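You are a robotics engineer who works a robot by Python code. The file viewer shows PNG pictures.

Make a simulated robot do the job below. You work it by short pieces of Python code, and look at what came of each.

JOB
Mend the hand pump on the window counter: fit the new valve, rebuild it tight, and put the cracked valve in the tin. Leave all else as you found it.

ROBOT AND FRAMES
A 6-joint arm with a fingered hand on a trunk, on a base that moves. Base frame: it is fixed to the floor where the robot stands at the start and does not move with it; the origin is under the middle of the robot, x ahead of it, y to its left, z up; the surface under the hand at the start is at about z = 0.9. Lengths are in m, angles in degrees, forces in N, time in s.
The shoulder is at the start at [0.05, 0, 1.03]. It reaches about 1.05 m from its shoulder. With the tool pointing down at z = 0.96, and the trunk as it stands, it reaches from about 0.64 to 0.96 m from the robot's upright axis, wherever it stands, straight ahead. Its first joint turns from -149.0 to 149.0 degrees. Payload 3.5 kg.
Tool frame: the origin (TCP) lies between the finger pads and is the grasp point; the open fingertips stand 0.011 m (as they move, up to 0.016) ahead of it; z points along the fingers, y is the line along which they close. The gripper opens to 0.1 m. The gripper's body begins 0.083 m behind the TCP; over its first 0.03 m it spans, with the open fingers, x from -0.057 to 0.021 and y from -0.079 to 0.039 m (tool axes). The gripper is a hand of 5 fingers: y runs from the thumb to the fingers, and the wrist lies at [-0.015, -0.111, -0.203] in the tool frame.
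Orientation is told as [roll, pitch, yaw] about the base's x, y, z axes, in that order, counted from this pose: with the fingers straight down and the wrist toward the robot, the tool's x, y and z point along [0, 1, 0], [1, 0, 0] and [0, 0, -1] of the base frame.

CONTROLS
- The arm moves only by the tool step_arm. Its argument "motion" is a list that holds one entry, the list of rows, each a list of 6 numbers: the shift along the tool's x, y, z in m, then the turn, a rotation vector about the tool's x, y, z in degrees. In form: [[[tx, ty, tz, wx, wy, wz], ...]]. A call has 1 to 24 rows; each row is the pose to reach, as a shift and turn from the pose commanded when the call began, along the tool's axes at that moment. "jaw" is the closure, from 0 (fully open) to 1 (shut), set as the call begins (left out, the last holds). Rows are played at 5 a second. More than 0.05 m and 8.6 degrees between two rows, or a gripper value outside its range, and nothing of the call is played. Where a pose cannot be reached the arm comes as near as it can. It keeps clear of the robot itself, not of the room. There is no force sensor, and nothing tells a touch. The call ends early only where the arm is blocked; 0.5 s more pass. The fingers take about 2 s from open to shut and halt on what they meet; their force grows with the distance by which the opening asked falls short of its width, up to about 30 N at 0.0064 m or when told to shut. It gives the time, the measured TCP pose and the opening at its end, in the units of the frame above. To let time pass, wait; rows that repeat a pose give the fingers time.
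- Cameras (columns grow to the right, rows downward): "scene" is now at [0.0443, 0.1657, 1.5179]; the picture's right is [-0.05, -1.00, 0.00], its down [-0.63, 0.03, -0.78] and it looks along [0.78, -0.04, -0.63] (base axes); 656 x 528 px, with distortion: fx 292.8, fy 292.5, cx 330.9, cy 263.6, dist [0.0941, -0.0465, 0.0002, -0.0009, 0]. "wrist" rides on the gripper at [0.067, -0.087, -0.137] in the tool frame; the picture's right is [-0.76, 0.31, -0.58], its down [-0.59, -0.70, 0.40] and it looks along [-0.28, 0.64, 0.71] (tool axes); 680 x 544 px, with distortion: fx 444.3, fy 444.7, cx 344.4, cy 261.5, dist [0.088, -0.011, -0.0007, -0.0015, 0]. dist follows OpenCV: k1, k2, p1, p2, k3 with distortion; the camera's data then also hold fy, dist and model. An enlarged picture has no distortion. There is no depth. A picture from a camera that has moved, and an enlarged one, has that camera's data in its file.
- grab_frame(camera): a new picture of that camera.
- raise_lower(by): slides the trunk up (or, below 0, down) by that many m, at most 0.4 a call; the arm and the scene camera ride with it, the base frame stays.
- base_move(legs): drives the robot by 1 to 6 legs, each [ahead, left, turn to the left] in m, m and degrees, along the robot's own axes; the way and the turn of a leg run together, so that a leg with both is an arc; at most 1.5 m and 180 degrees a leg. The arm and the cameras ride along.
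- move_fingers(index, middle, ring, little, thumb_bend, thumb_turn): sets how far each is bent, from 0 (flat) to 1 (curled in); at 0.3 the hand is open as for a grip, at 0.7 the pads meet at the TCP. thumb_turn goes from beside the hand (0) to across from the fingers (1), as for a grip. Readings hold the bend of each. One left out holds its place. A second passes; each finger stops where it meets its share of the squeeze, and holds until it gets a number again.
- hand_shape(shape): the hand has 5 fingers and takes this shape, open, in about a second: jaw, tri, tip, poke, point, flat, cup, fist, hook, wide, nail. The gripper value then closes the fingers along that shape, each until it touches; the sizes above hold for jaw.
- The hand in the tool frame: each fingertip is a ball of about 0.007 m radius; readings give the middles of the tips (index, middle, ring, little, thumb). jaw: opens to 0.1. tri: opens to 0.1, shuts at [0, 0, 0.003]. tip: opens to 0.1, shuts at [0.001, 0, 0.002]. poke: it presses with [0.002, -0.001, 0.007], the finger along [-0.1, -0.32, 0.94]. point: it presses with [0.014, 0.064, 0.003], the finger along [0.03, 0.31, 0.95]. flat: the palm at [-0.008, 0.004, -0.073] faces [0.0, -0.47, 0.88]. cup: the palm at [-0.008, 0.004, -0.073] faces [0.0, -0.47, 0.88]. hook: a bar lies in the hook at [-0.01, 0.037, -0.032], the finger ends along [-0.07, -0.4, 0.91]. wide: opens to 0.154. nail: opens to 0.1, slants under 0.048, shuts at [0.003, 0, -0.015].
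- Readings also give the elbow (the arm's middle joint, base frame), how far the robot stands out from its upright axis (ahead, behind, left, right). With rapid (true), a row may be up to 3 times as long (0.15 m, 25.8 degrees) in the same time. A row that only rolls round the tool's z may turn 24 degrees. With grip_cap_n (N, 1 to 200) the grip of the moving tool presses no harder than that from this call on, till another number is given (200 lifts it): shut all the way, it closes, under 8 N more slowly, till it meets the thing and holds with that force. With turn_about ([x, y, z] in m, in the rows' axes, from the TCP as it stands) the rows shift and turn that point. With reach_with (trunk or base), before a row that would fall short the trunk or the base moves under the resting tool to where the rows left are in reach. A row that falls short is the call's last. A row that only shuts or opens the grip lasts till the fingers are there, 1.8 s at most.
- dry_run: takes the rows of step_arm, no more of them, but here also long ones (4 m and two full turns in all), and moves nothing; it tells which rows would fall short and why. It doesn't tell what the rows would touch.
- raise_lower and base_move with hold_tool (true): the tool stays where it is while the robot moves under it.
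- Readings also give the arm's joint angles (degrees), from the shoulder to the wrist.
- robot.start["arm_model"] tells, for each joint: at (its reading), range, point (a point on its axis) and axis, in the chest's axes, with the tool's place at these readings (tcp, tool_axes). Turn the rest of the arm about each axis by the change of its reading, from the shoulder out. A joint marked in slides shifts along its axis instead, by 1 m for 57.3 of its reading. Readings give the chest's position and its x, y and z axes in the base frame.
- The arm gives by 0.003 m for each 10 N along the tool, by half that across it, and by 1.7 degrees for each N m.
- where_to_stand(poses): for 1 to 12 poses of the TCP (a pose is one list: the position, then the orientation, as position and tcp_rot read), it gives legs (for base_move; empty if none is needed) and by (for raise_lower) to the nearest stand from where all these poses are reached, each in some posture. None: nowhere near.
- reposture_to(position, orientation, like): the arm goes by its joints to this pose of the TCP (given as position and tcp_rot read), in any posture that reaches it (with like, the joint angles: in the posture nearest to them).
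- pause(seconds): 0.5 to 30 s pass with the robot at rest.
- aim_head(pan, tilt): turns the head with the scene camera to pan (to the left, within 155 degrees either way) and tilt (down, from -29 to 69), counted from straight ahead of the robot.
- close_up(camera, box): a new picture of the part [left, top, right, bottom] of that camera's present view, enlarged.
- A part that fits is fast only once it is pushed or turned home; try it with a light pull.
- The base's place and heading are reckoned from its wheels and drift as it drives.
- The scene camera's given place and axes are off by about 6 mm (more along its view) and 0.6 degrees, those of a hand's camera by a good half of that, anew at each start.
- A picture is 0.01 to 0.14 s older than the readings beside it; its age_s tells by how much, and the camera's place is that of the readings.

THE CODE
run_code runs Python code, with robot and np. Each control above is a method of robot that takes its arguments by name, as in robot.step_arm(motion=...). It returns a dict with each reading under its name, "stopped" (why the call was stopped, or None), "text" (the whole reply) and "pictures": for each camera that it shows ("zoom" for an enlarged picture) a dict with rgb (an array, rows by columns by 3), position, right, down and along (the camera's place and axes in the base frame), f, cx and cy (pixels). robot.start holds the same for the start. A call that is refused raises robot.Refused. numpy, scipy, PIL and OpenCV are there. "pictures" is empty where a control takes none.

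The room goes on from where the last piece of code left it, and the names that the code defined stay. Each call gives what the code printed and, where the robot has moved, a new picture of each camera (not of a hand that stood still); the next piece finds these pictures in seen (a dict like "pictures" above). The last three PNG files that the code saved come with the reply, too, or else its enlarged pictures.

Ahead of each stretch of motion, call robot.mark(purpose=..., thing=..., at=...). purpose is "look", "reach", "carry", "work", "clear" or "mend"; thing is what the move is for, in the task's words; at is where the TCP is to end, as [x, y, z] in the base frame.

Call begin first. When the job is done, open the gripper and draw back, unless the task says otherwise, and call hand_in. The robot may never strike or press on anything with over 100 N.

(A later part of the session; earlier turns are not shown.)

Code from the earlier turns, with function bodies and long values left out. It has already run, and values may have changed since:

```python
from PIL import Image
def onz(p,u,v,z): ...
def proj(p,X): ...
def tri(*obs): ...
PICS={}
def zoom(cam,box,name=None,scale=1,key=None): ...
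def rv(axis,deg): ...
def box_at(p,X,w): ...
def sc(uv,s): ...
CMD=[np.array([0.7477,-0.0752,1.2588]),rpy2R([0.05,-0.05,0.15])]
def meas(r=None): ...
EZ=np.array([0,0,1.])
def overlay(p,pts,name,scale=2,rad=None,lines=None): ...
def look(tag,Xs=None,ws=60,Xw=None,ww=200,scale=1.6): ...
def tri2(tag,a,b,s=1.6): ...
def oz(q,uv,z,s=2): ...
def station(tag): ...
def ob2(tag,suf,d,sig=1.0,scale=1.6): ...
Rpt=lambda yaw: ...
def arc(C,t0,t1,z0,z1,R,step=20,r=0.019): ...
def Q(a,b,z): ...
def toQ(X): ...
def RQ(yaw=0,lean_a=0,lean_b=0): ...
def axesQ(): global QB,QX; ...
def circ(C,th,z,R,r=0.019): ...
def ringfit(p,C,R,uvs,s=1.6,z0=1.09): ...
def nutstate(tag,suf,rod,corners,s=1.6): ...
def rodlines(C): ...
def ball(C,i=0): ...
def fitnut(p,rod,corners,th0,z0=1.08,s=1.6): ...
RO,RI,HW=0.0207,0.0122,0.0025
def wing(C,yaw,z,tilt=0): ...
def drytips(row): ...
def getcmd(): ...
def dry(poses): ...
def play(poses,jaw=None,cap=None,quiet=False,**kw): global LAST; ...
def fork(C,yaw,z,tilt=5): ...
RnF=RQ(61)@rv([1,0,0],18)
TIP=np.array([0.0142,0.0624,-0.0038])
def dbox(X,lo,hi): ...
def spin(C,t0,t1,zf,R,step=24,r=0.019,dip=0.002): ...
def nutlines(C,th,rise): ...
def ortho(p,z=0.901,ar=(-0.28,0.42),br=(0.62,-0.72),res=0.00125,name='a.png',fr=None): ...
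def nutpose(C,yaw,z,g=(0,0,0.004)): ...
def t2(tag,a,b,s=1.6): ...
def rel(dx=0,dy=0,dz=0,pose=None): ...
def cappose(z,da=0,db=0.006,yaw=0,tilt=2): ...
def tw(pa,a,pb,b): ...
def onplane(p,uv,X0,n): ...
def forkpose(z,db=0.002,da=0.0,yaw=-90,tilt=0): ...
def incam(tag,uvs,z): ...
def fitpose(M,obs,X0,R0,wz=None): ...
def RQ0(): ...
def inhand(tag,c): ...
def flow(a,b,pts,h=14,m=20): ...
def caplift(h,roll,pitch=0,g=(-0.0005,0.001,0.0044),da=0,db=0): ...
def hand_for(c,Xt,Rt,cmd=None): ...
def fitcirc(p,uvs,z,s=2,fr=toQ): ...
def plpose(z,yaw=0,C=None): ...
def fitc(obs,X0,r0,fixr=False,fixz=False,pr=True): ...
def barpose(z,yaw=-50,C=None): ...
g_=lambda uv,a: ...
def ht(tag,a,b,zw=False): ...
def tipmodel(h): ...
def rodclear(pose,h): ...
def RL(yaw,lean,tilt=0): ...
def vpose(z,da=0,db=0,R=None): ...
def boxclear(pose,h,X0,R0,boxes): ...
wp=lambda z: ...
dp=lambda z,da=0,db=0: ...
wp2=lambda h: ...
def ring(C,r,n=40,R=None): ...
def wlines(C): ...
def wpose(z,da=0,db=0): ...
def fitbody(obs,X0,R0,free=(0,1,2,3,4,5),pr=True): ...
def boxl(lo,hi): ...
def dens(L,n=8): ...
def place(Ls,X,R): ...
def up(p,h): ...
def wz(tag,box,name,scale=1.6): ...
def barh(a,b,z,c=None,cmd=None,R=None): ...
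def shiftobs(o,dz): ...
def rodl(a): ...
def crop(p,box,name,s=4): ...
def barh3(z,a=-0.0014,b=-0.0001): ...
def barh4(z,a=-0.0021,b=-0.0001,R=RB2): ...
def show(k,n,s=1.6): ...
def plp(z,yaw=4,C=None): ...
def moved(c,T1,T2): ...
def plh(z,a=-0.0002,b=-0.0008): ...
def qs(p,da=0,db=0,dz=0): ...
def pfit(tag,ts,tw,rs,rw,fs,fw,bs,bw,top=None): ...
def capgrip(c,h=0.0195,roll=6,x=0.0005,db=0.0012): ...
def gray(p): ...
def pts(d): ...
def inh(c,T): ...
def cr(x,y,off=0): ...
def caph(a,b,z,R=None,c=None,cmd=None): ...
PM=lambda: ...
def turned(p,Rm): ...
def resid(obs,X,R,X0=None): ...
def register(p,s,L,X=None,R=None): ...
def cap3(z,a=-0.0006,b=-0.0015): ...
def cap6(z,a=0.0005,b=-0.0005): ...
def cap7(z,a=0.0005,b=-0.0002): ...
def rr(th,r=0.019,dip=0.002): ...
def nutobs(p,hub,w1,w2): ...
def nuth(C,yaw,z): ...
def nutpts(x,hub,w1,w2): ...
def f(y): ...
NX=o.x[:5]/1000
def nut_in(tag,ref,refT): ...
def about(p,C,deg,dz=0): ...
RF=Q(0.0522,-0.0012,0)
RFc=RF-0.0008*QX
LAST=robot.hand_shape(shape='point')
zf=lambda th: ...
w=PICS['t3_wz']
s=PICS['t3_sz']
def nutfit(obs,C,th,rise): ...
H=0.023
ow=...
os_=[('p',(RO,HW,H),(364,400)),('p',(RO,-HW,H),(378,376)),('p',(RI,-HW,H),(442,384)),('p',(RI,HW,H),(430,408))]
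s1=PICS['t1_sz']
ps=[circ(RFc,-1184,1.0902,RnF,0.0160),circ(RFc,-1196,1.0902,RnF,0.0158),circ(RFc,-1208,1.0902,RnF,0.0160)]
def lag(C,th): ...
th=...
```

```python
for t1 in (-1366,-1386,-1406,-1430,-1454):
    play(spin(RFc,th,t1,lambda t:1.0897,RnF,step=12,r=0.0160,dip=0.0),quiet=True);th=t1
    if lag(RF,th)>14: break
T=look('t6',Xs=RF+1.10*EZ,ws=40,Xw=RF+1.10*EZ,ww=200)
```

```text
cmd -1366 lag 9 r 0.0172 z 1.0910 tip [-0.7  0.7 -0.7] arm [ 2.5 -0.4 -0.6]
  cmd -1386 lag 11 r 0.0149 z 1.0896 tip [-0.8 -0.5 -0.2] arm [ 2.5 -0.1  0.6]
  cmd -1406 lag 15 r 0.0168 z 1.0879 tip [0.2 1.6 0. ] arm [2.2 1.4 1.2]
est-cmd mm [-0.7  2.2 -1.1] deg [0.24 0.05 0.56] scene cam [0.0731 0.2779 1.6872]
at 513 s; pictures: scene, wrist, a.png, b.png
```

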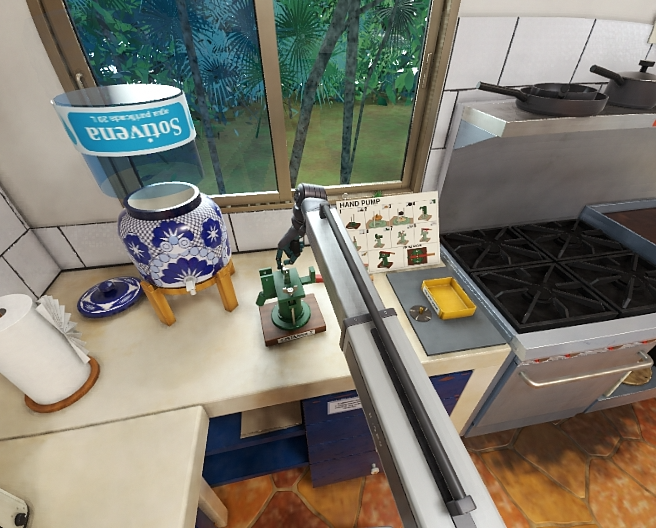

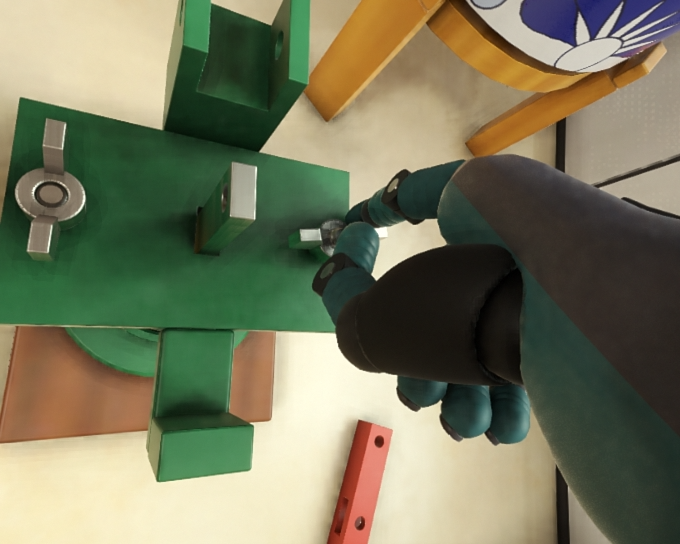

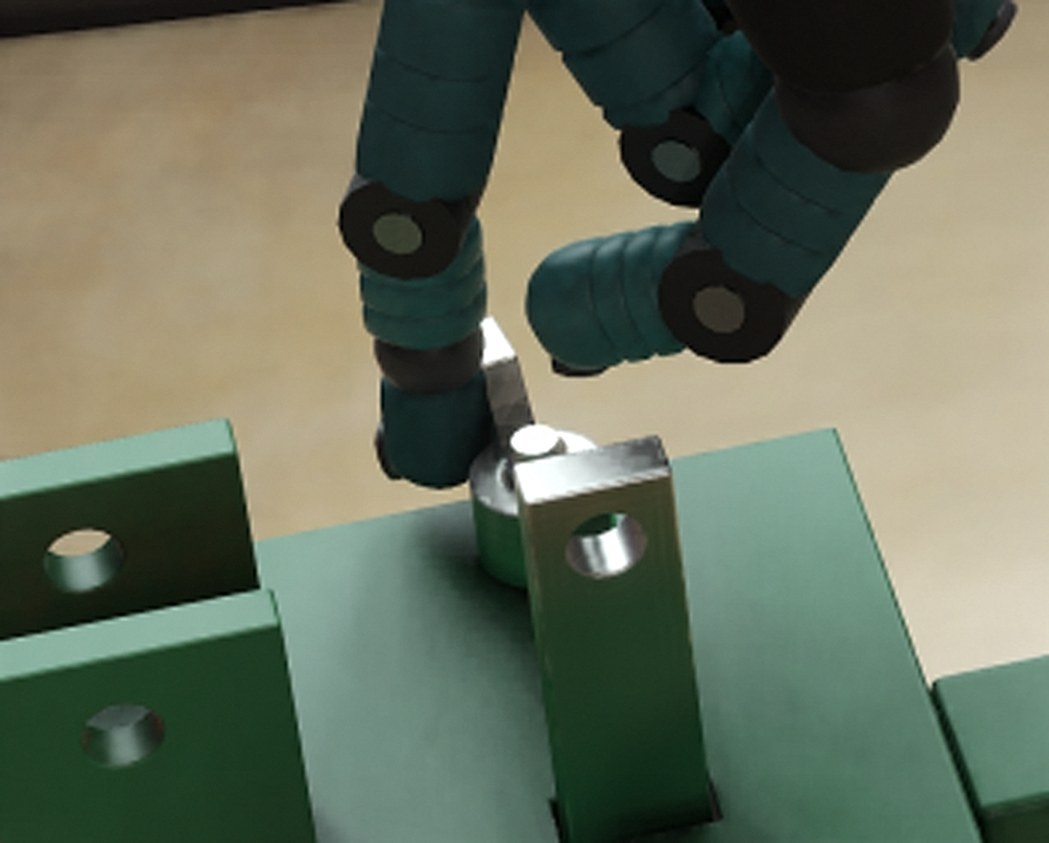

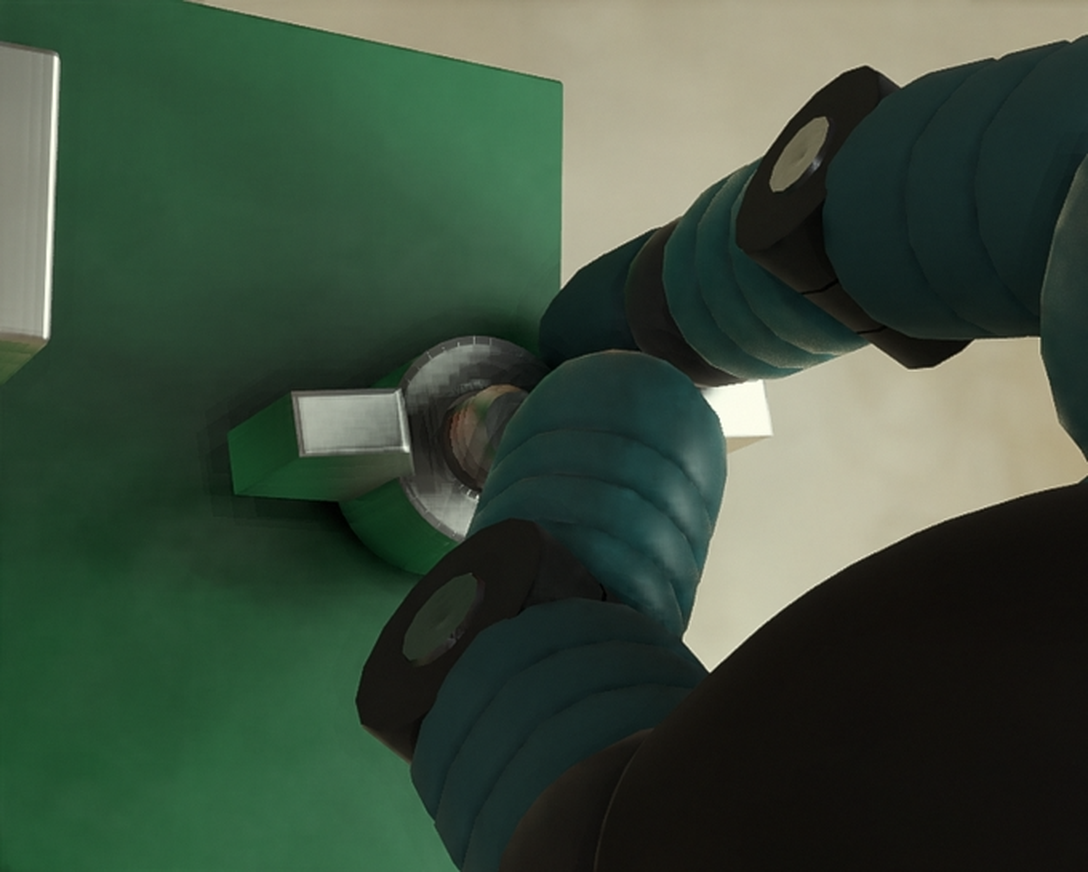

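```python
for t1 in (-1426,-1446,-1466,-1486,-1506):
    play(spin(RFc,th,t1,lambda t:1.0897,RnF,step=12,r=0.0162,dip=0.0),quiet=True);th=t1
    l=lag(RF,th)
    if l>21 or np.linalg.norm((np.array(LAST['fingertips'][0])-TIP)[:2])>0.0035: break
T=look('t7',Xs=RF+1.10*EZ,ws=40,Xw=RF+1.10*EZ,ww=200)
```

```text
cmd -1426 lag 17 r 0.0148 z 1.0888 tip [0.2 1.6 0. ] arm [3.2 0.8 0.5]
  cmd -1446 lag 14 r 0.0157 z 1.0888 tip [-0.2  0.6  0.1] arm [ 1.7  3.2 -0.1]
  cmd -1466 lag 11 r 0.0143 z 1.0904 tip [-0.2  0.6  0.1] arm [ 1.9  2.  -1.3]
  cmd -1486 lag 1 r 0.0150 z 1.0895 tip [-0.7  0.   1. ] arm [ 1.2  1.  -0.8]
  cmd -1506 lag 3 r 0.0162 z 1.0891 tip [-0.7  0.   1. ] arm [-0.2  1.2 -0.4]
est-cmd mm [ 1.2  1.2 -0. ] deg [ 0.22 -0.07 -0.17] scene cam [0.074  0.2779 1.6871]
at 518 s; pictures: scene, wrist, a.png, b.png
```

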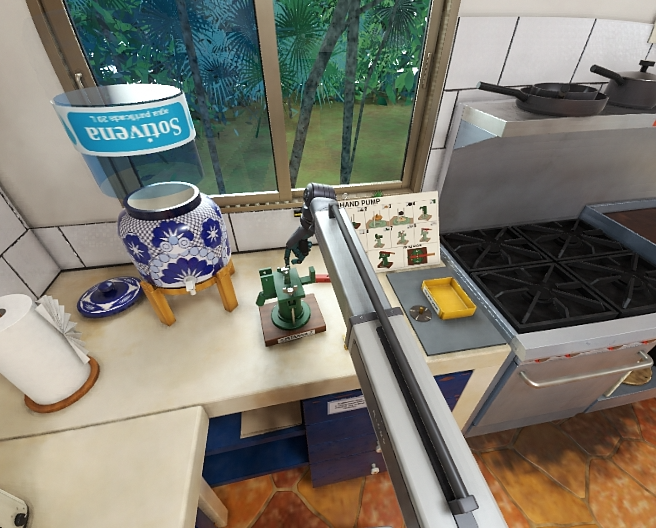

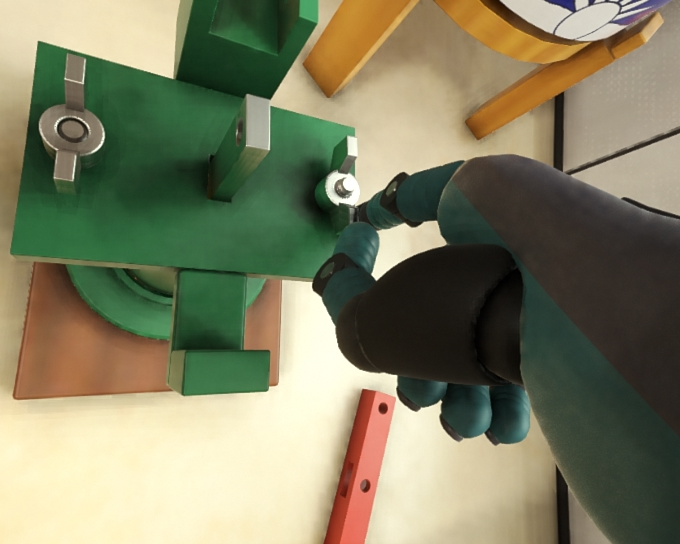

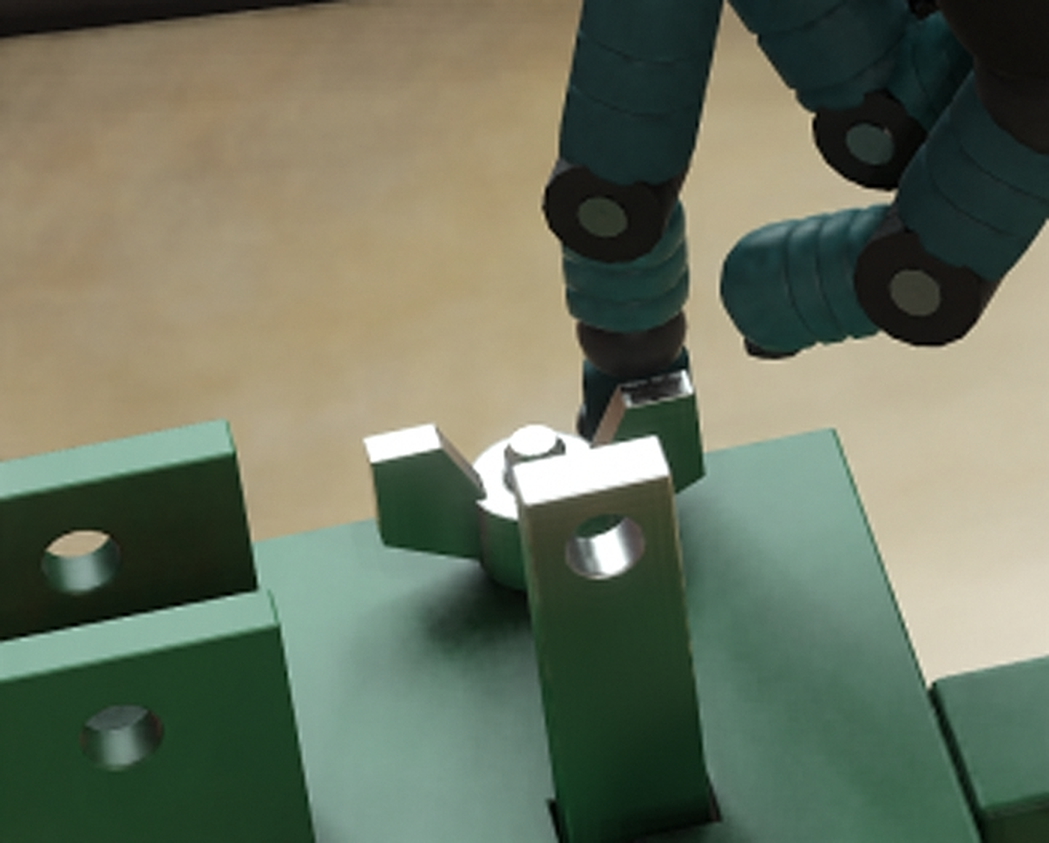

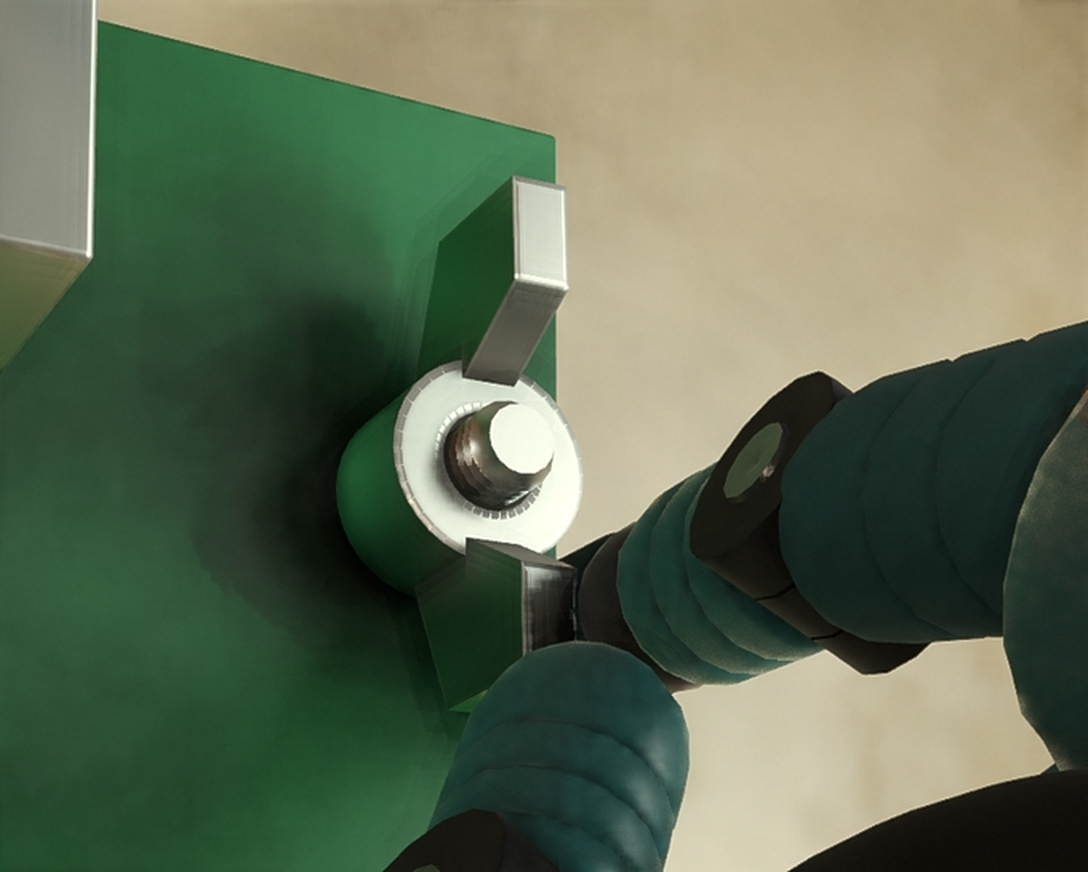

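```python
p=PICS['r4_top'];print(p['position'],p['f'],PICS['t7_sz']['position'],PICS['t7_sz']['f'])
show('r4_top','a.png',1.6);show('f2_wz','b.png',1.6);show('f1_sz','c.png',1.6)
w=PICS['t7_wz'];s=PICS['t7_sz']
ow=[('p',(RO,HW,H),(513,177)),('p',(RO,-HW,H),(565,187)),('p',(RI,-HW,H),(568,290)),('p',(RI,HW,H),(514,279)),
    ('p',(-RI,HW,H),(522,560)),('p',(-RI,-HW,H),(576,568))]
os_=[('p',(RO,HW,H),(371,463)),('p',(RO,-HW,H),(363,439)),('p',(RI,-HW,H),(433,425)),('p',(RI,HW,H),(440,450)),('p',(-RI,-HW,H),(618,384)),('p',(-RI,HW,H),(625,407)),('p',(-RO,HW,H),(693,394)),('p',(-RO,-HW,H),(686,370))]
nutfit([(w,1.6,ow),(s,1.6,os_)],RF,90,0.0);
print(toQ(tri((s,*sc((533,439),1.6)),(w,*sc((521,437),1.6)))[0]))
```

```text
[0.0772 0.2812 1.6905] 2757.9 [0.0772 0.2812 1.6905] 4540.3
Q [ 0.0517 -0.0008  1.0781] P [ 0.0735 -0.0014  1.0781] rot about a,b,z (Q) [ 0.    0.   91.04] res mm max/rms 0.46 0.19
nut [ 0.0517 -0.0008  1.0781] theta 91.0
[ 0.0513 -0.0009  1.0976]
at 518 s; pictures: a.png, b.png, c.png
```

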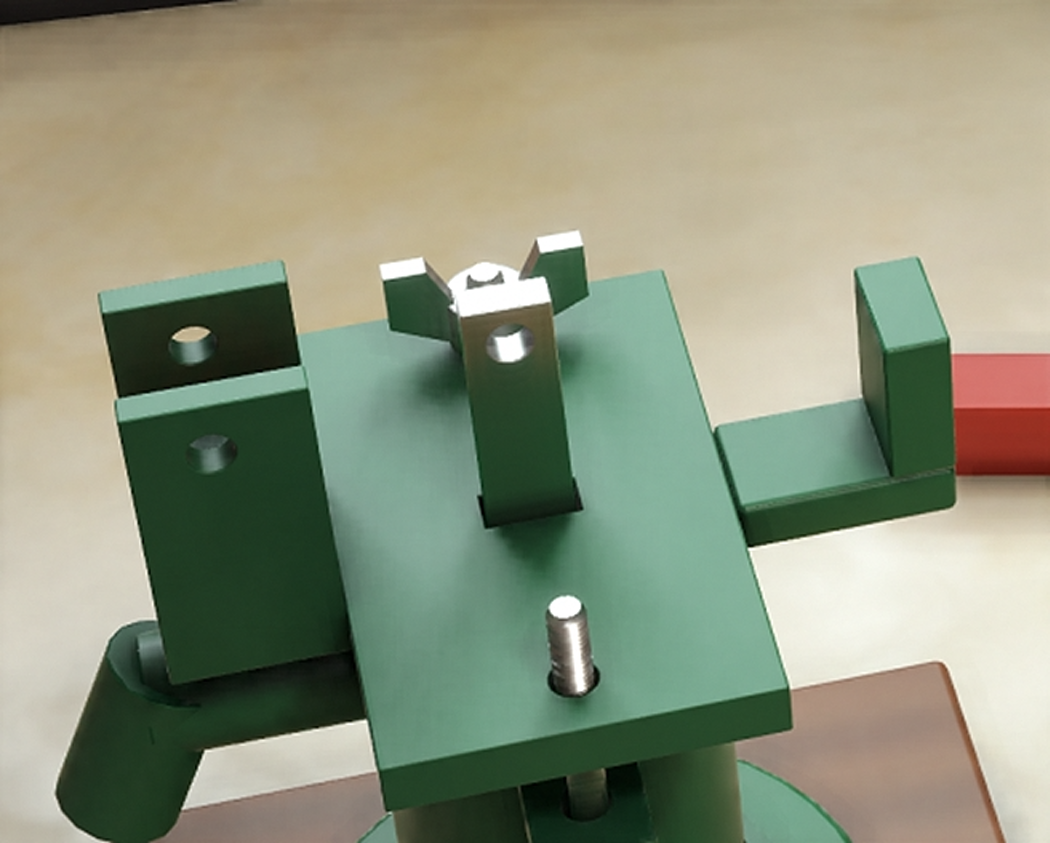

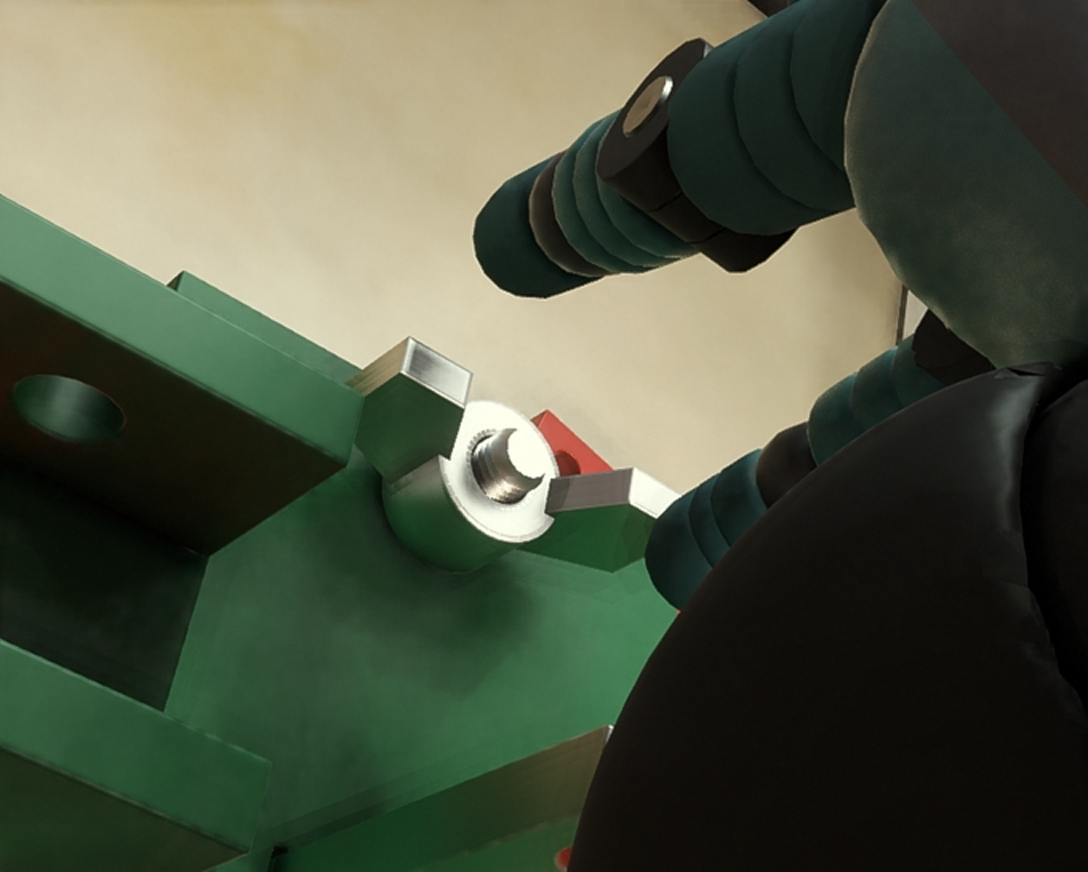

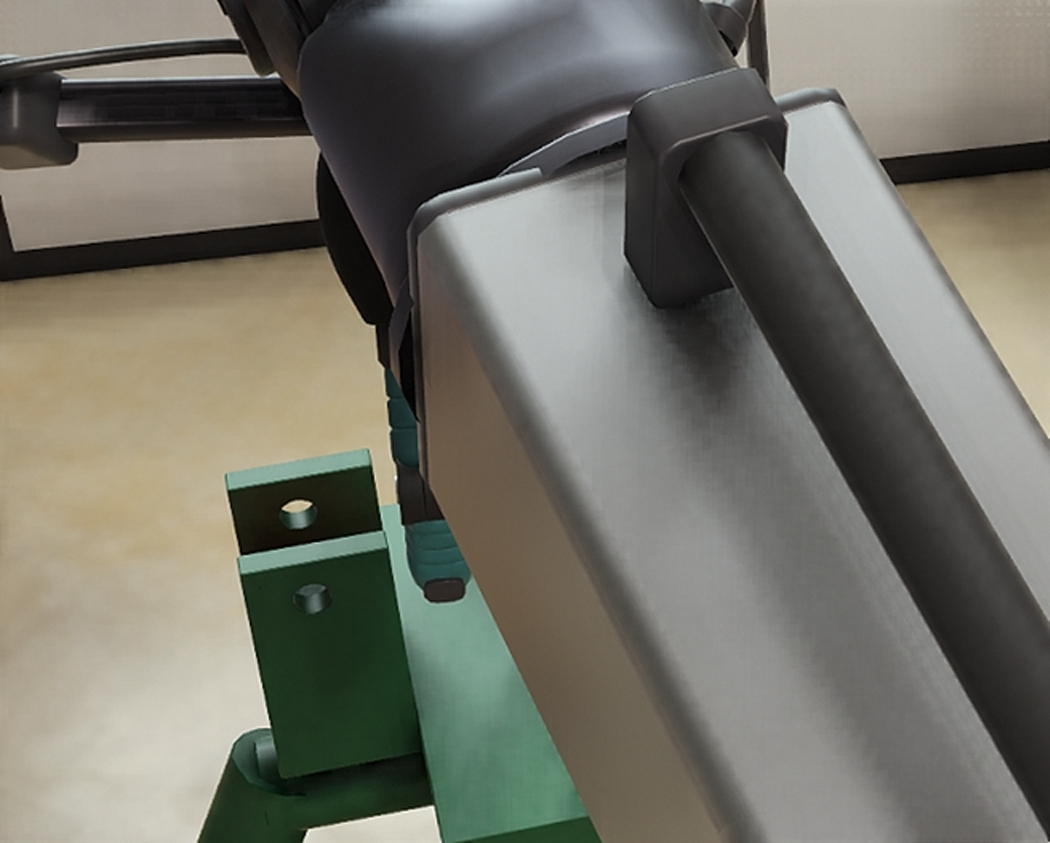

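```python
for t1 in (-1524,-1542,-1560,-1580,-1600):
    play(spin(RFc,th,t1,lambda t:1.0897,RnF,step=10,r=0.0162,dip=0.0),quiet=True);th=t1
    l=lag(RF,th)
    if l>19 or np.linalg.norm((np.array(LAST['fingertips'][0])-TIP)[:2])>0.0035: break
T=look('t8',Xs=RF+1.10*EZ,ws=40,Xw=RF+1.10*EZ,ww=200)
```

```text
cmd -1524 lag -7 r 0.0181 z 1.0897 tip [ 0.3 -2.4  0.4] arm [-0.1  0.2  0.5]
  cmd -1542 lag 1 r 0.0184 z 1.0910 tip [ 0.3 -2.4  0.4] arm [-1.7  0.4 -0.9]
  cmd -1560 lag 9 r 0.0169 z 1.0911 tip [-1.3 -1.6  1. ] arm [-1.5  1.1 -2.1]
  cmd -1580 lag 5 r 0.0180 z 1.0900 tip [-0.1 -1.2  0.3] arm [-1.2 -0.6  0.2]
  cmd -1600 lag 1 r 0.0180 z 1.0885 tip [ 1.1 -0.4  0.9] arm [-0.8 -0.5  0.6]
est-cmd mm [ 1.2 -0.6 -0.3] deg [-0.01 -0.06 -0.12] scene cam [0.0738 0.2771 1.6872]
at 522 s; pictures: scene, wrist, a.png, b.png
```

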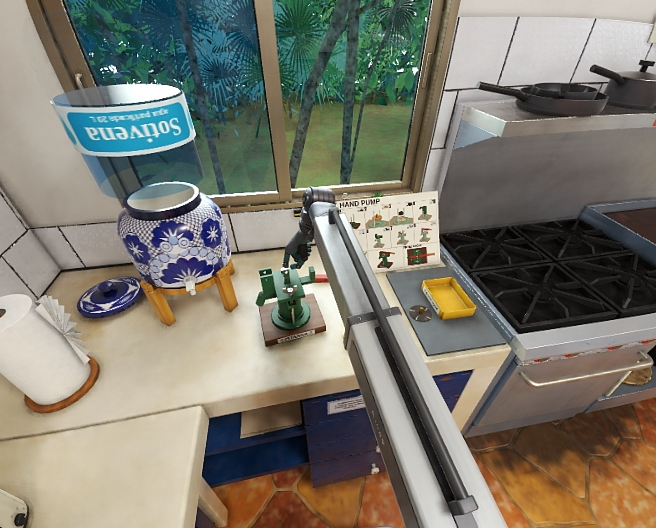

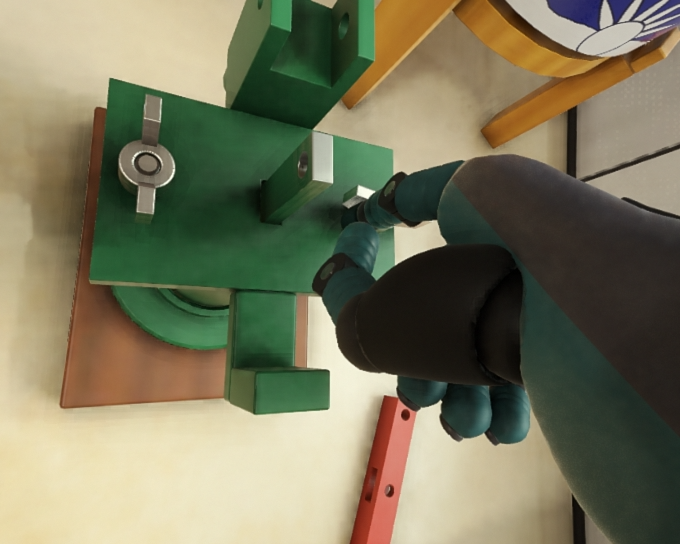

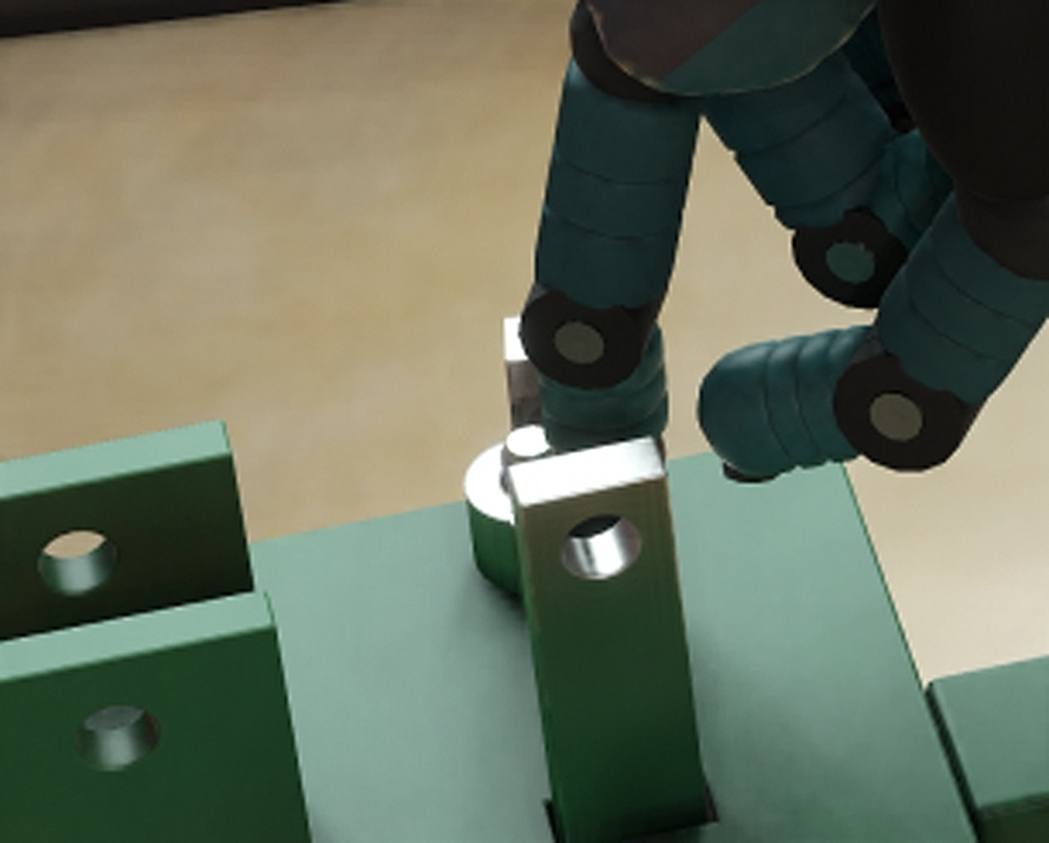

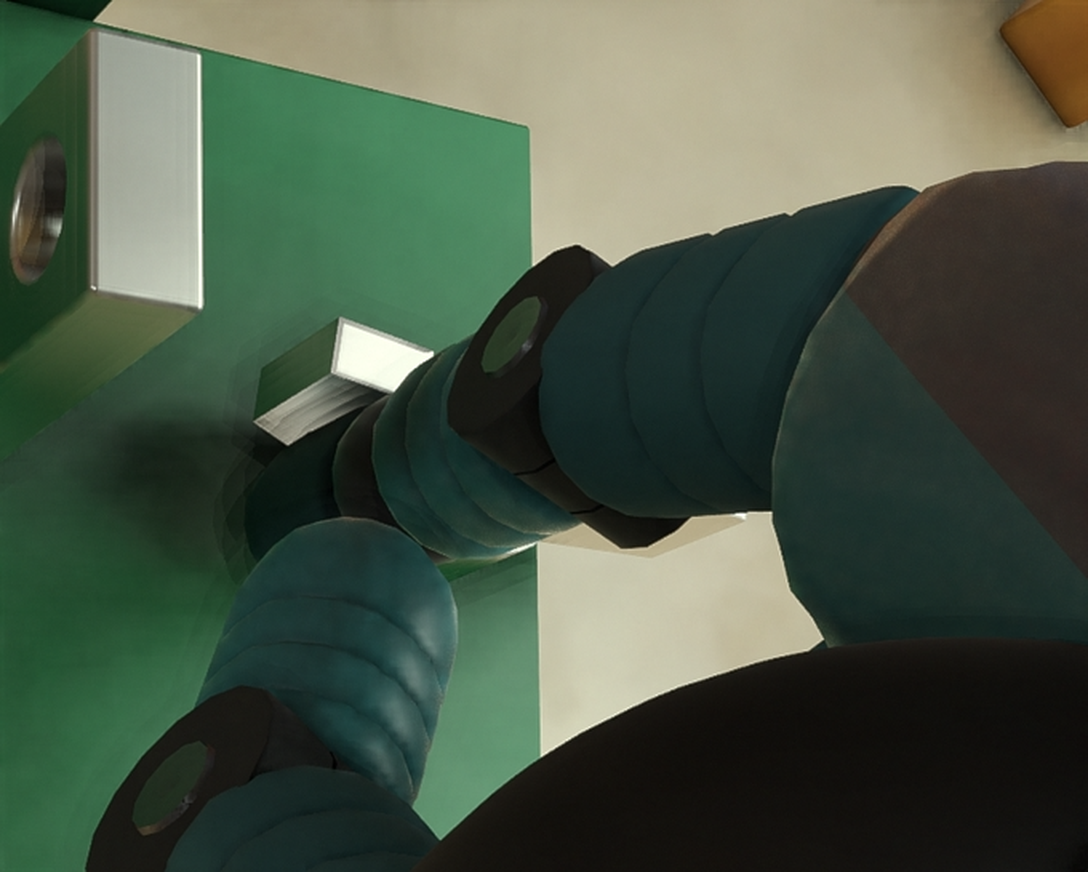

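```python
for t1 in (-1640,-1664,-1682,-1700,-1718):
    play(spin(RFc,th,t1,lambda t:1.0895,RnF,step=12,r=0.0162,dip=0.0),quiet=True);th=t1
    l=lag(RF,th)
    if l>19 or np.linalg.norm((np.array(LAST['fingertips'][0])-TIP)[:2])>0.0035: break
T=look('t9',Xs=RF+1.10*EZ,ws=40,Xw=RF+1.10*EZ,ww=200)
```

```text
cmd -1640 lag 15 r 0.0184 z 1.0879 tip [ 0.  -2.3  1.4] arm [-0.1 -1.4  1.5]
  cmd -1664 lag 3 r 0.0197 z 1.0888 tip [ 1.1  1.4 -1. ] arm [ 1.5 -0.8  1.5]
  cmd -1682 lag 10 r 0.0158 z 1.0878 tip [-0.7 -1.8  0.1] arm [0.4 0.2 2.2]
  cmd -1700 lag 14 r 0.0164 z 1.0883 tip [-0.7 -1.8  0.1] arm [2.2 0.1 1.7]
  cmd -1718 lag 18 r 0.0162 z 1.0877 tip [ 0.6 -0.7  1.1] arm [ 2.3 -0.8  1.4]
est-cmd mm [-2.   0.6 -0.4] deg [0.07 0.18 0.68] scene cam [0.0726 0.2772 1.6872]
at 527 s; pictures: scene, wrist, a.png, b.png
```

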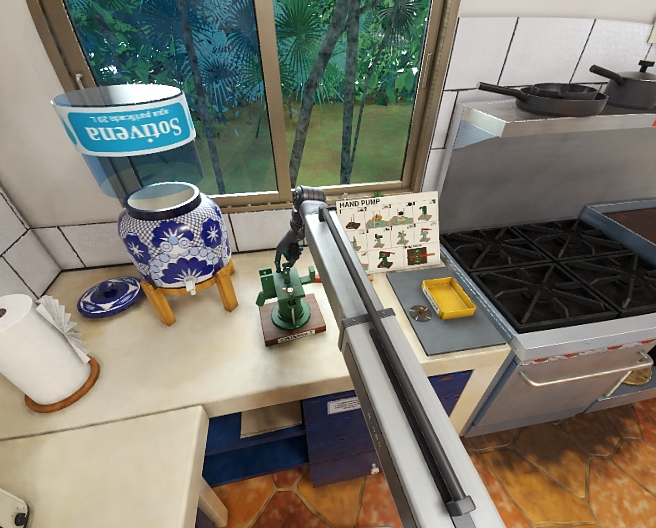

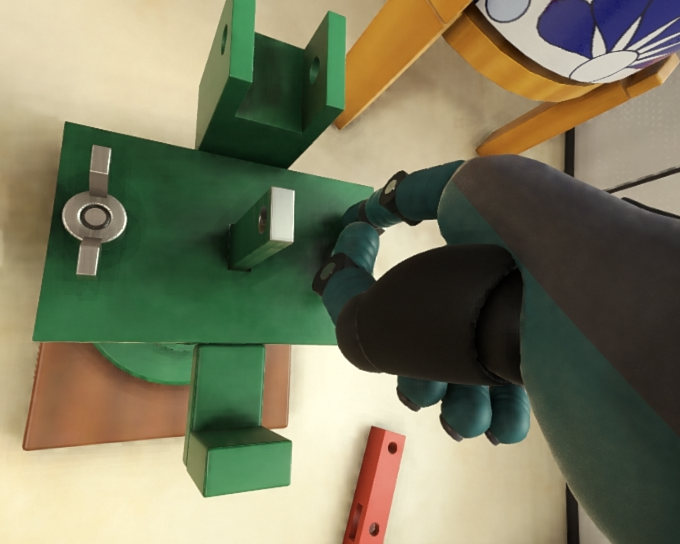

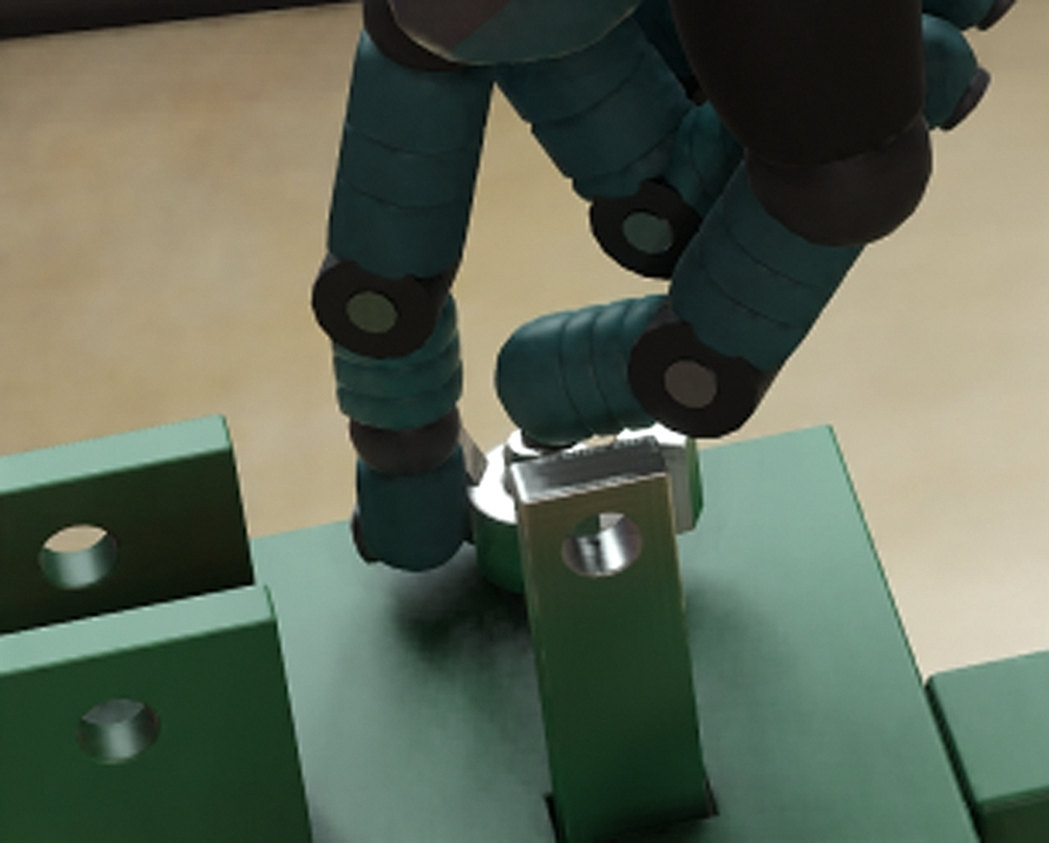

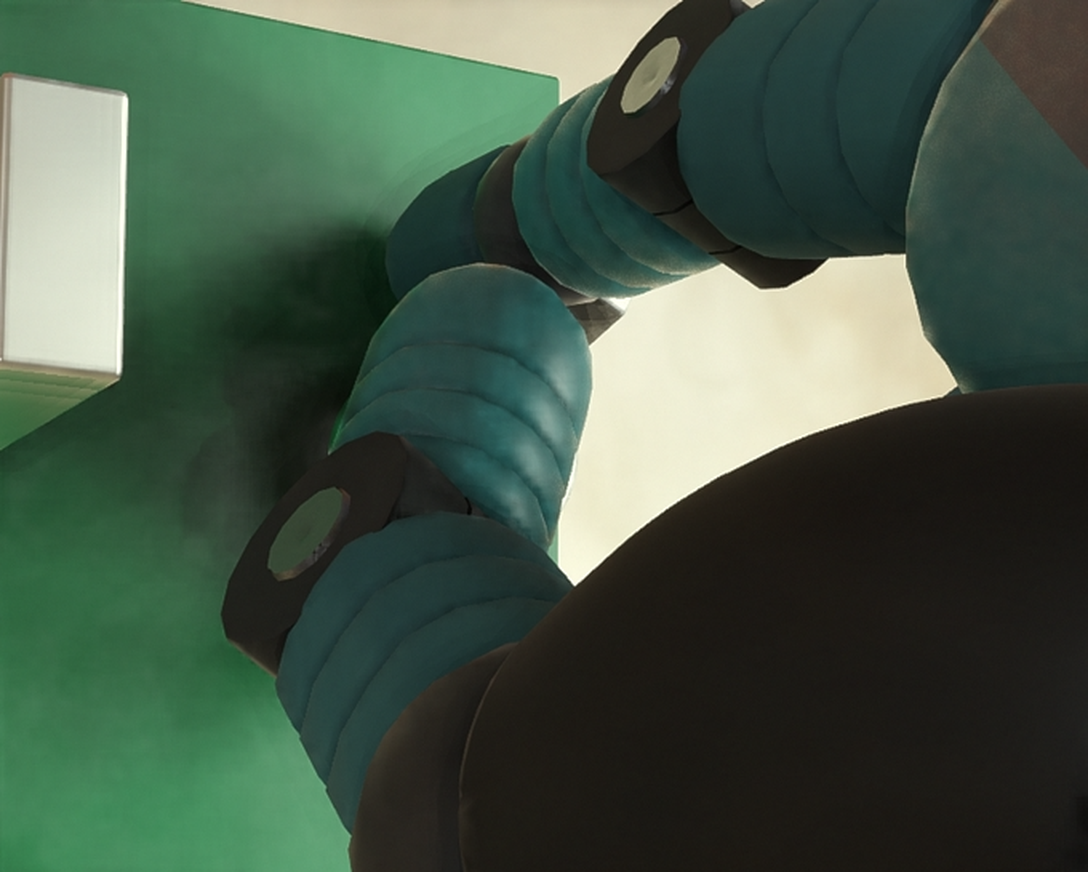

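```python
def rodh(p,ow,rod,th):
    X,R=fitbody([(p,1.6,ow)],RF+1.078*EZ,rv(EZ,th)@RQ0(),(0,1,2,5))[:2]
    hs=np.linspace(0.005,0.03,251);uv=proj(p,X+hs[:,None]*EZ);t=np.array(sc(rod,1.6));d=np.linalg.norm(uv-t,axis=1);i=d.argmin()
    print('rod top below wing top mm',round(1000*(H-hs[i]),2),'res px',d[i].round(1))
rodh(PICS['f2_wz'],[('p',(RO,HW,H),(409,337)),('p',(RI,HW,H),(472,374)),('p',(RI,-HW,H),(464,408)),('p',(RO,-HW,H),(400,372))][:0]+
 [('p',(RO,-HW,H),(409,337)),('p',(RI,-HW,H),(472,374)),('p',(RI,HW,H),(464,408)),('p',(RO,HW,H),(400,372)),('p',(-RI,-HW,H),(633,467)),('p',(-RI,HW,H),(629,502))],(527,455),90)
rodh(PICS['t7_wz'],ow,(521,437),90)
rodh(PICS['t3_wz'],[('p',(RO,HW,H),(634,215)),('p',(RO,-HW,H),(674,252)),('p',(RI,-HW,H),(633,324)),('p',(RI,HW,H),(592,290)),
    ('p',(-RI,HW,H),(466,503)),('p',(-RI,-HW,H),(512,542)),('p',(-RO,-HW,H),(465,622)),('p',(-RO,HW,H),(418,588))],(519,434),60)
def cropz(k,box,s):
    im=Image.fromarray(PICS[k]['rgb'].astype(np.uint8)).crop(box);return im.resize((int(im.width*s),int(im.height*s)),Image.BICUBIC)
ims=[cropz(k,(210,220,460,400),2.2) for k in ('t3_sz','t5_sz','t7_sz','t9_sz')]
o=Image.new('RGB',(1100,792))
for i,m in enumerate(ims): o.paste(m,((i%2)*550,(i//2)*396))
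o.save('a.png')
wz('t9',[40,120,200,290],'b.png')
q=zoom('scene',box_at(PICS['t9_s'],Q(-0.03,0,1.075),45),'c.png',1.6)
```

```text
Q [ 0.046  -0.0004  1.0764] P [ 0.0678 -0.0018  1.0764] rot about a,b,z (Q) [ 0.    0.   87.43] res mm max/rms 0.22 0.11
rod top below wing top mm 4.7 res px 1.4
Q [0.0529 0.0003 1.0757] P [ 0.0746 -0.0001  1.0757] rot about a,b,z (Q) [ 0.    0.   91.03] res mm max/rms 0.36 0.15
rod top below wing top mm 4.2 res px 0.6
Q [0.0526 0.0004 1.0774] P [ 0.0743 -0.0001  1.0774] rot about a,b,z (Q) [ 0.    0.   59.79] res mm max/rms 0.27 0.12
rod top below wing top mm 5.5 res px 0.1
at 527 s; pictures: a.png, b.png, c.png
```

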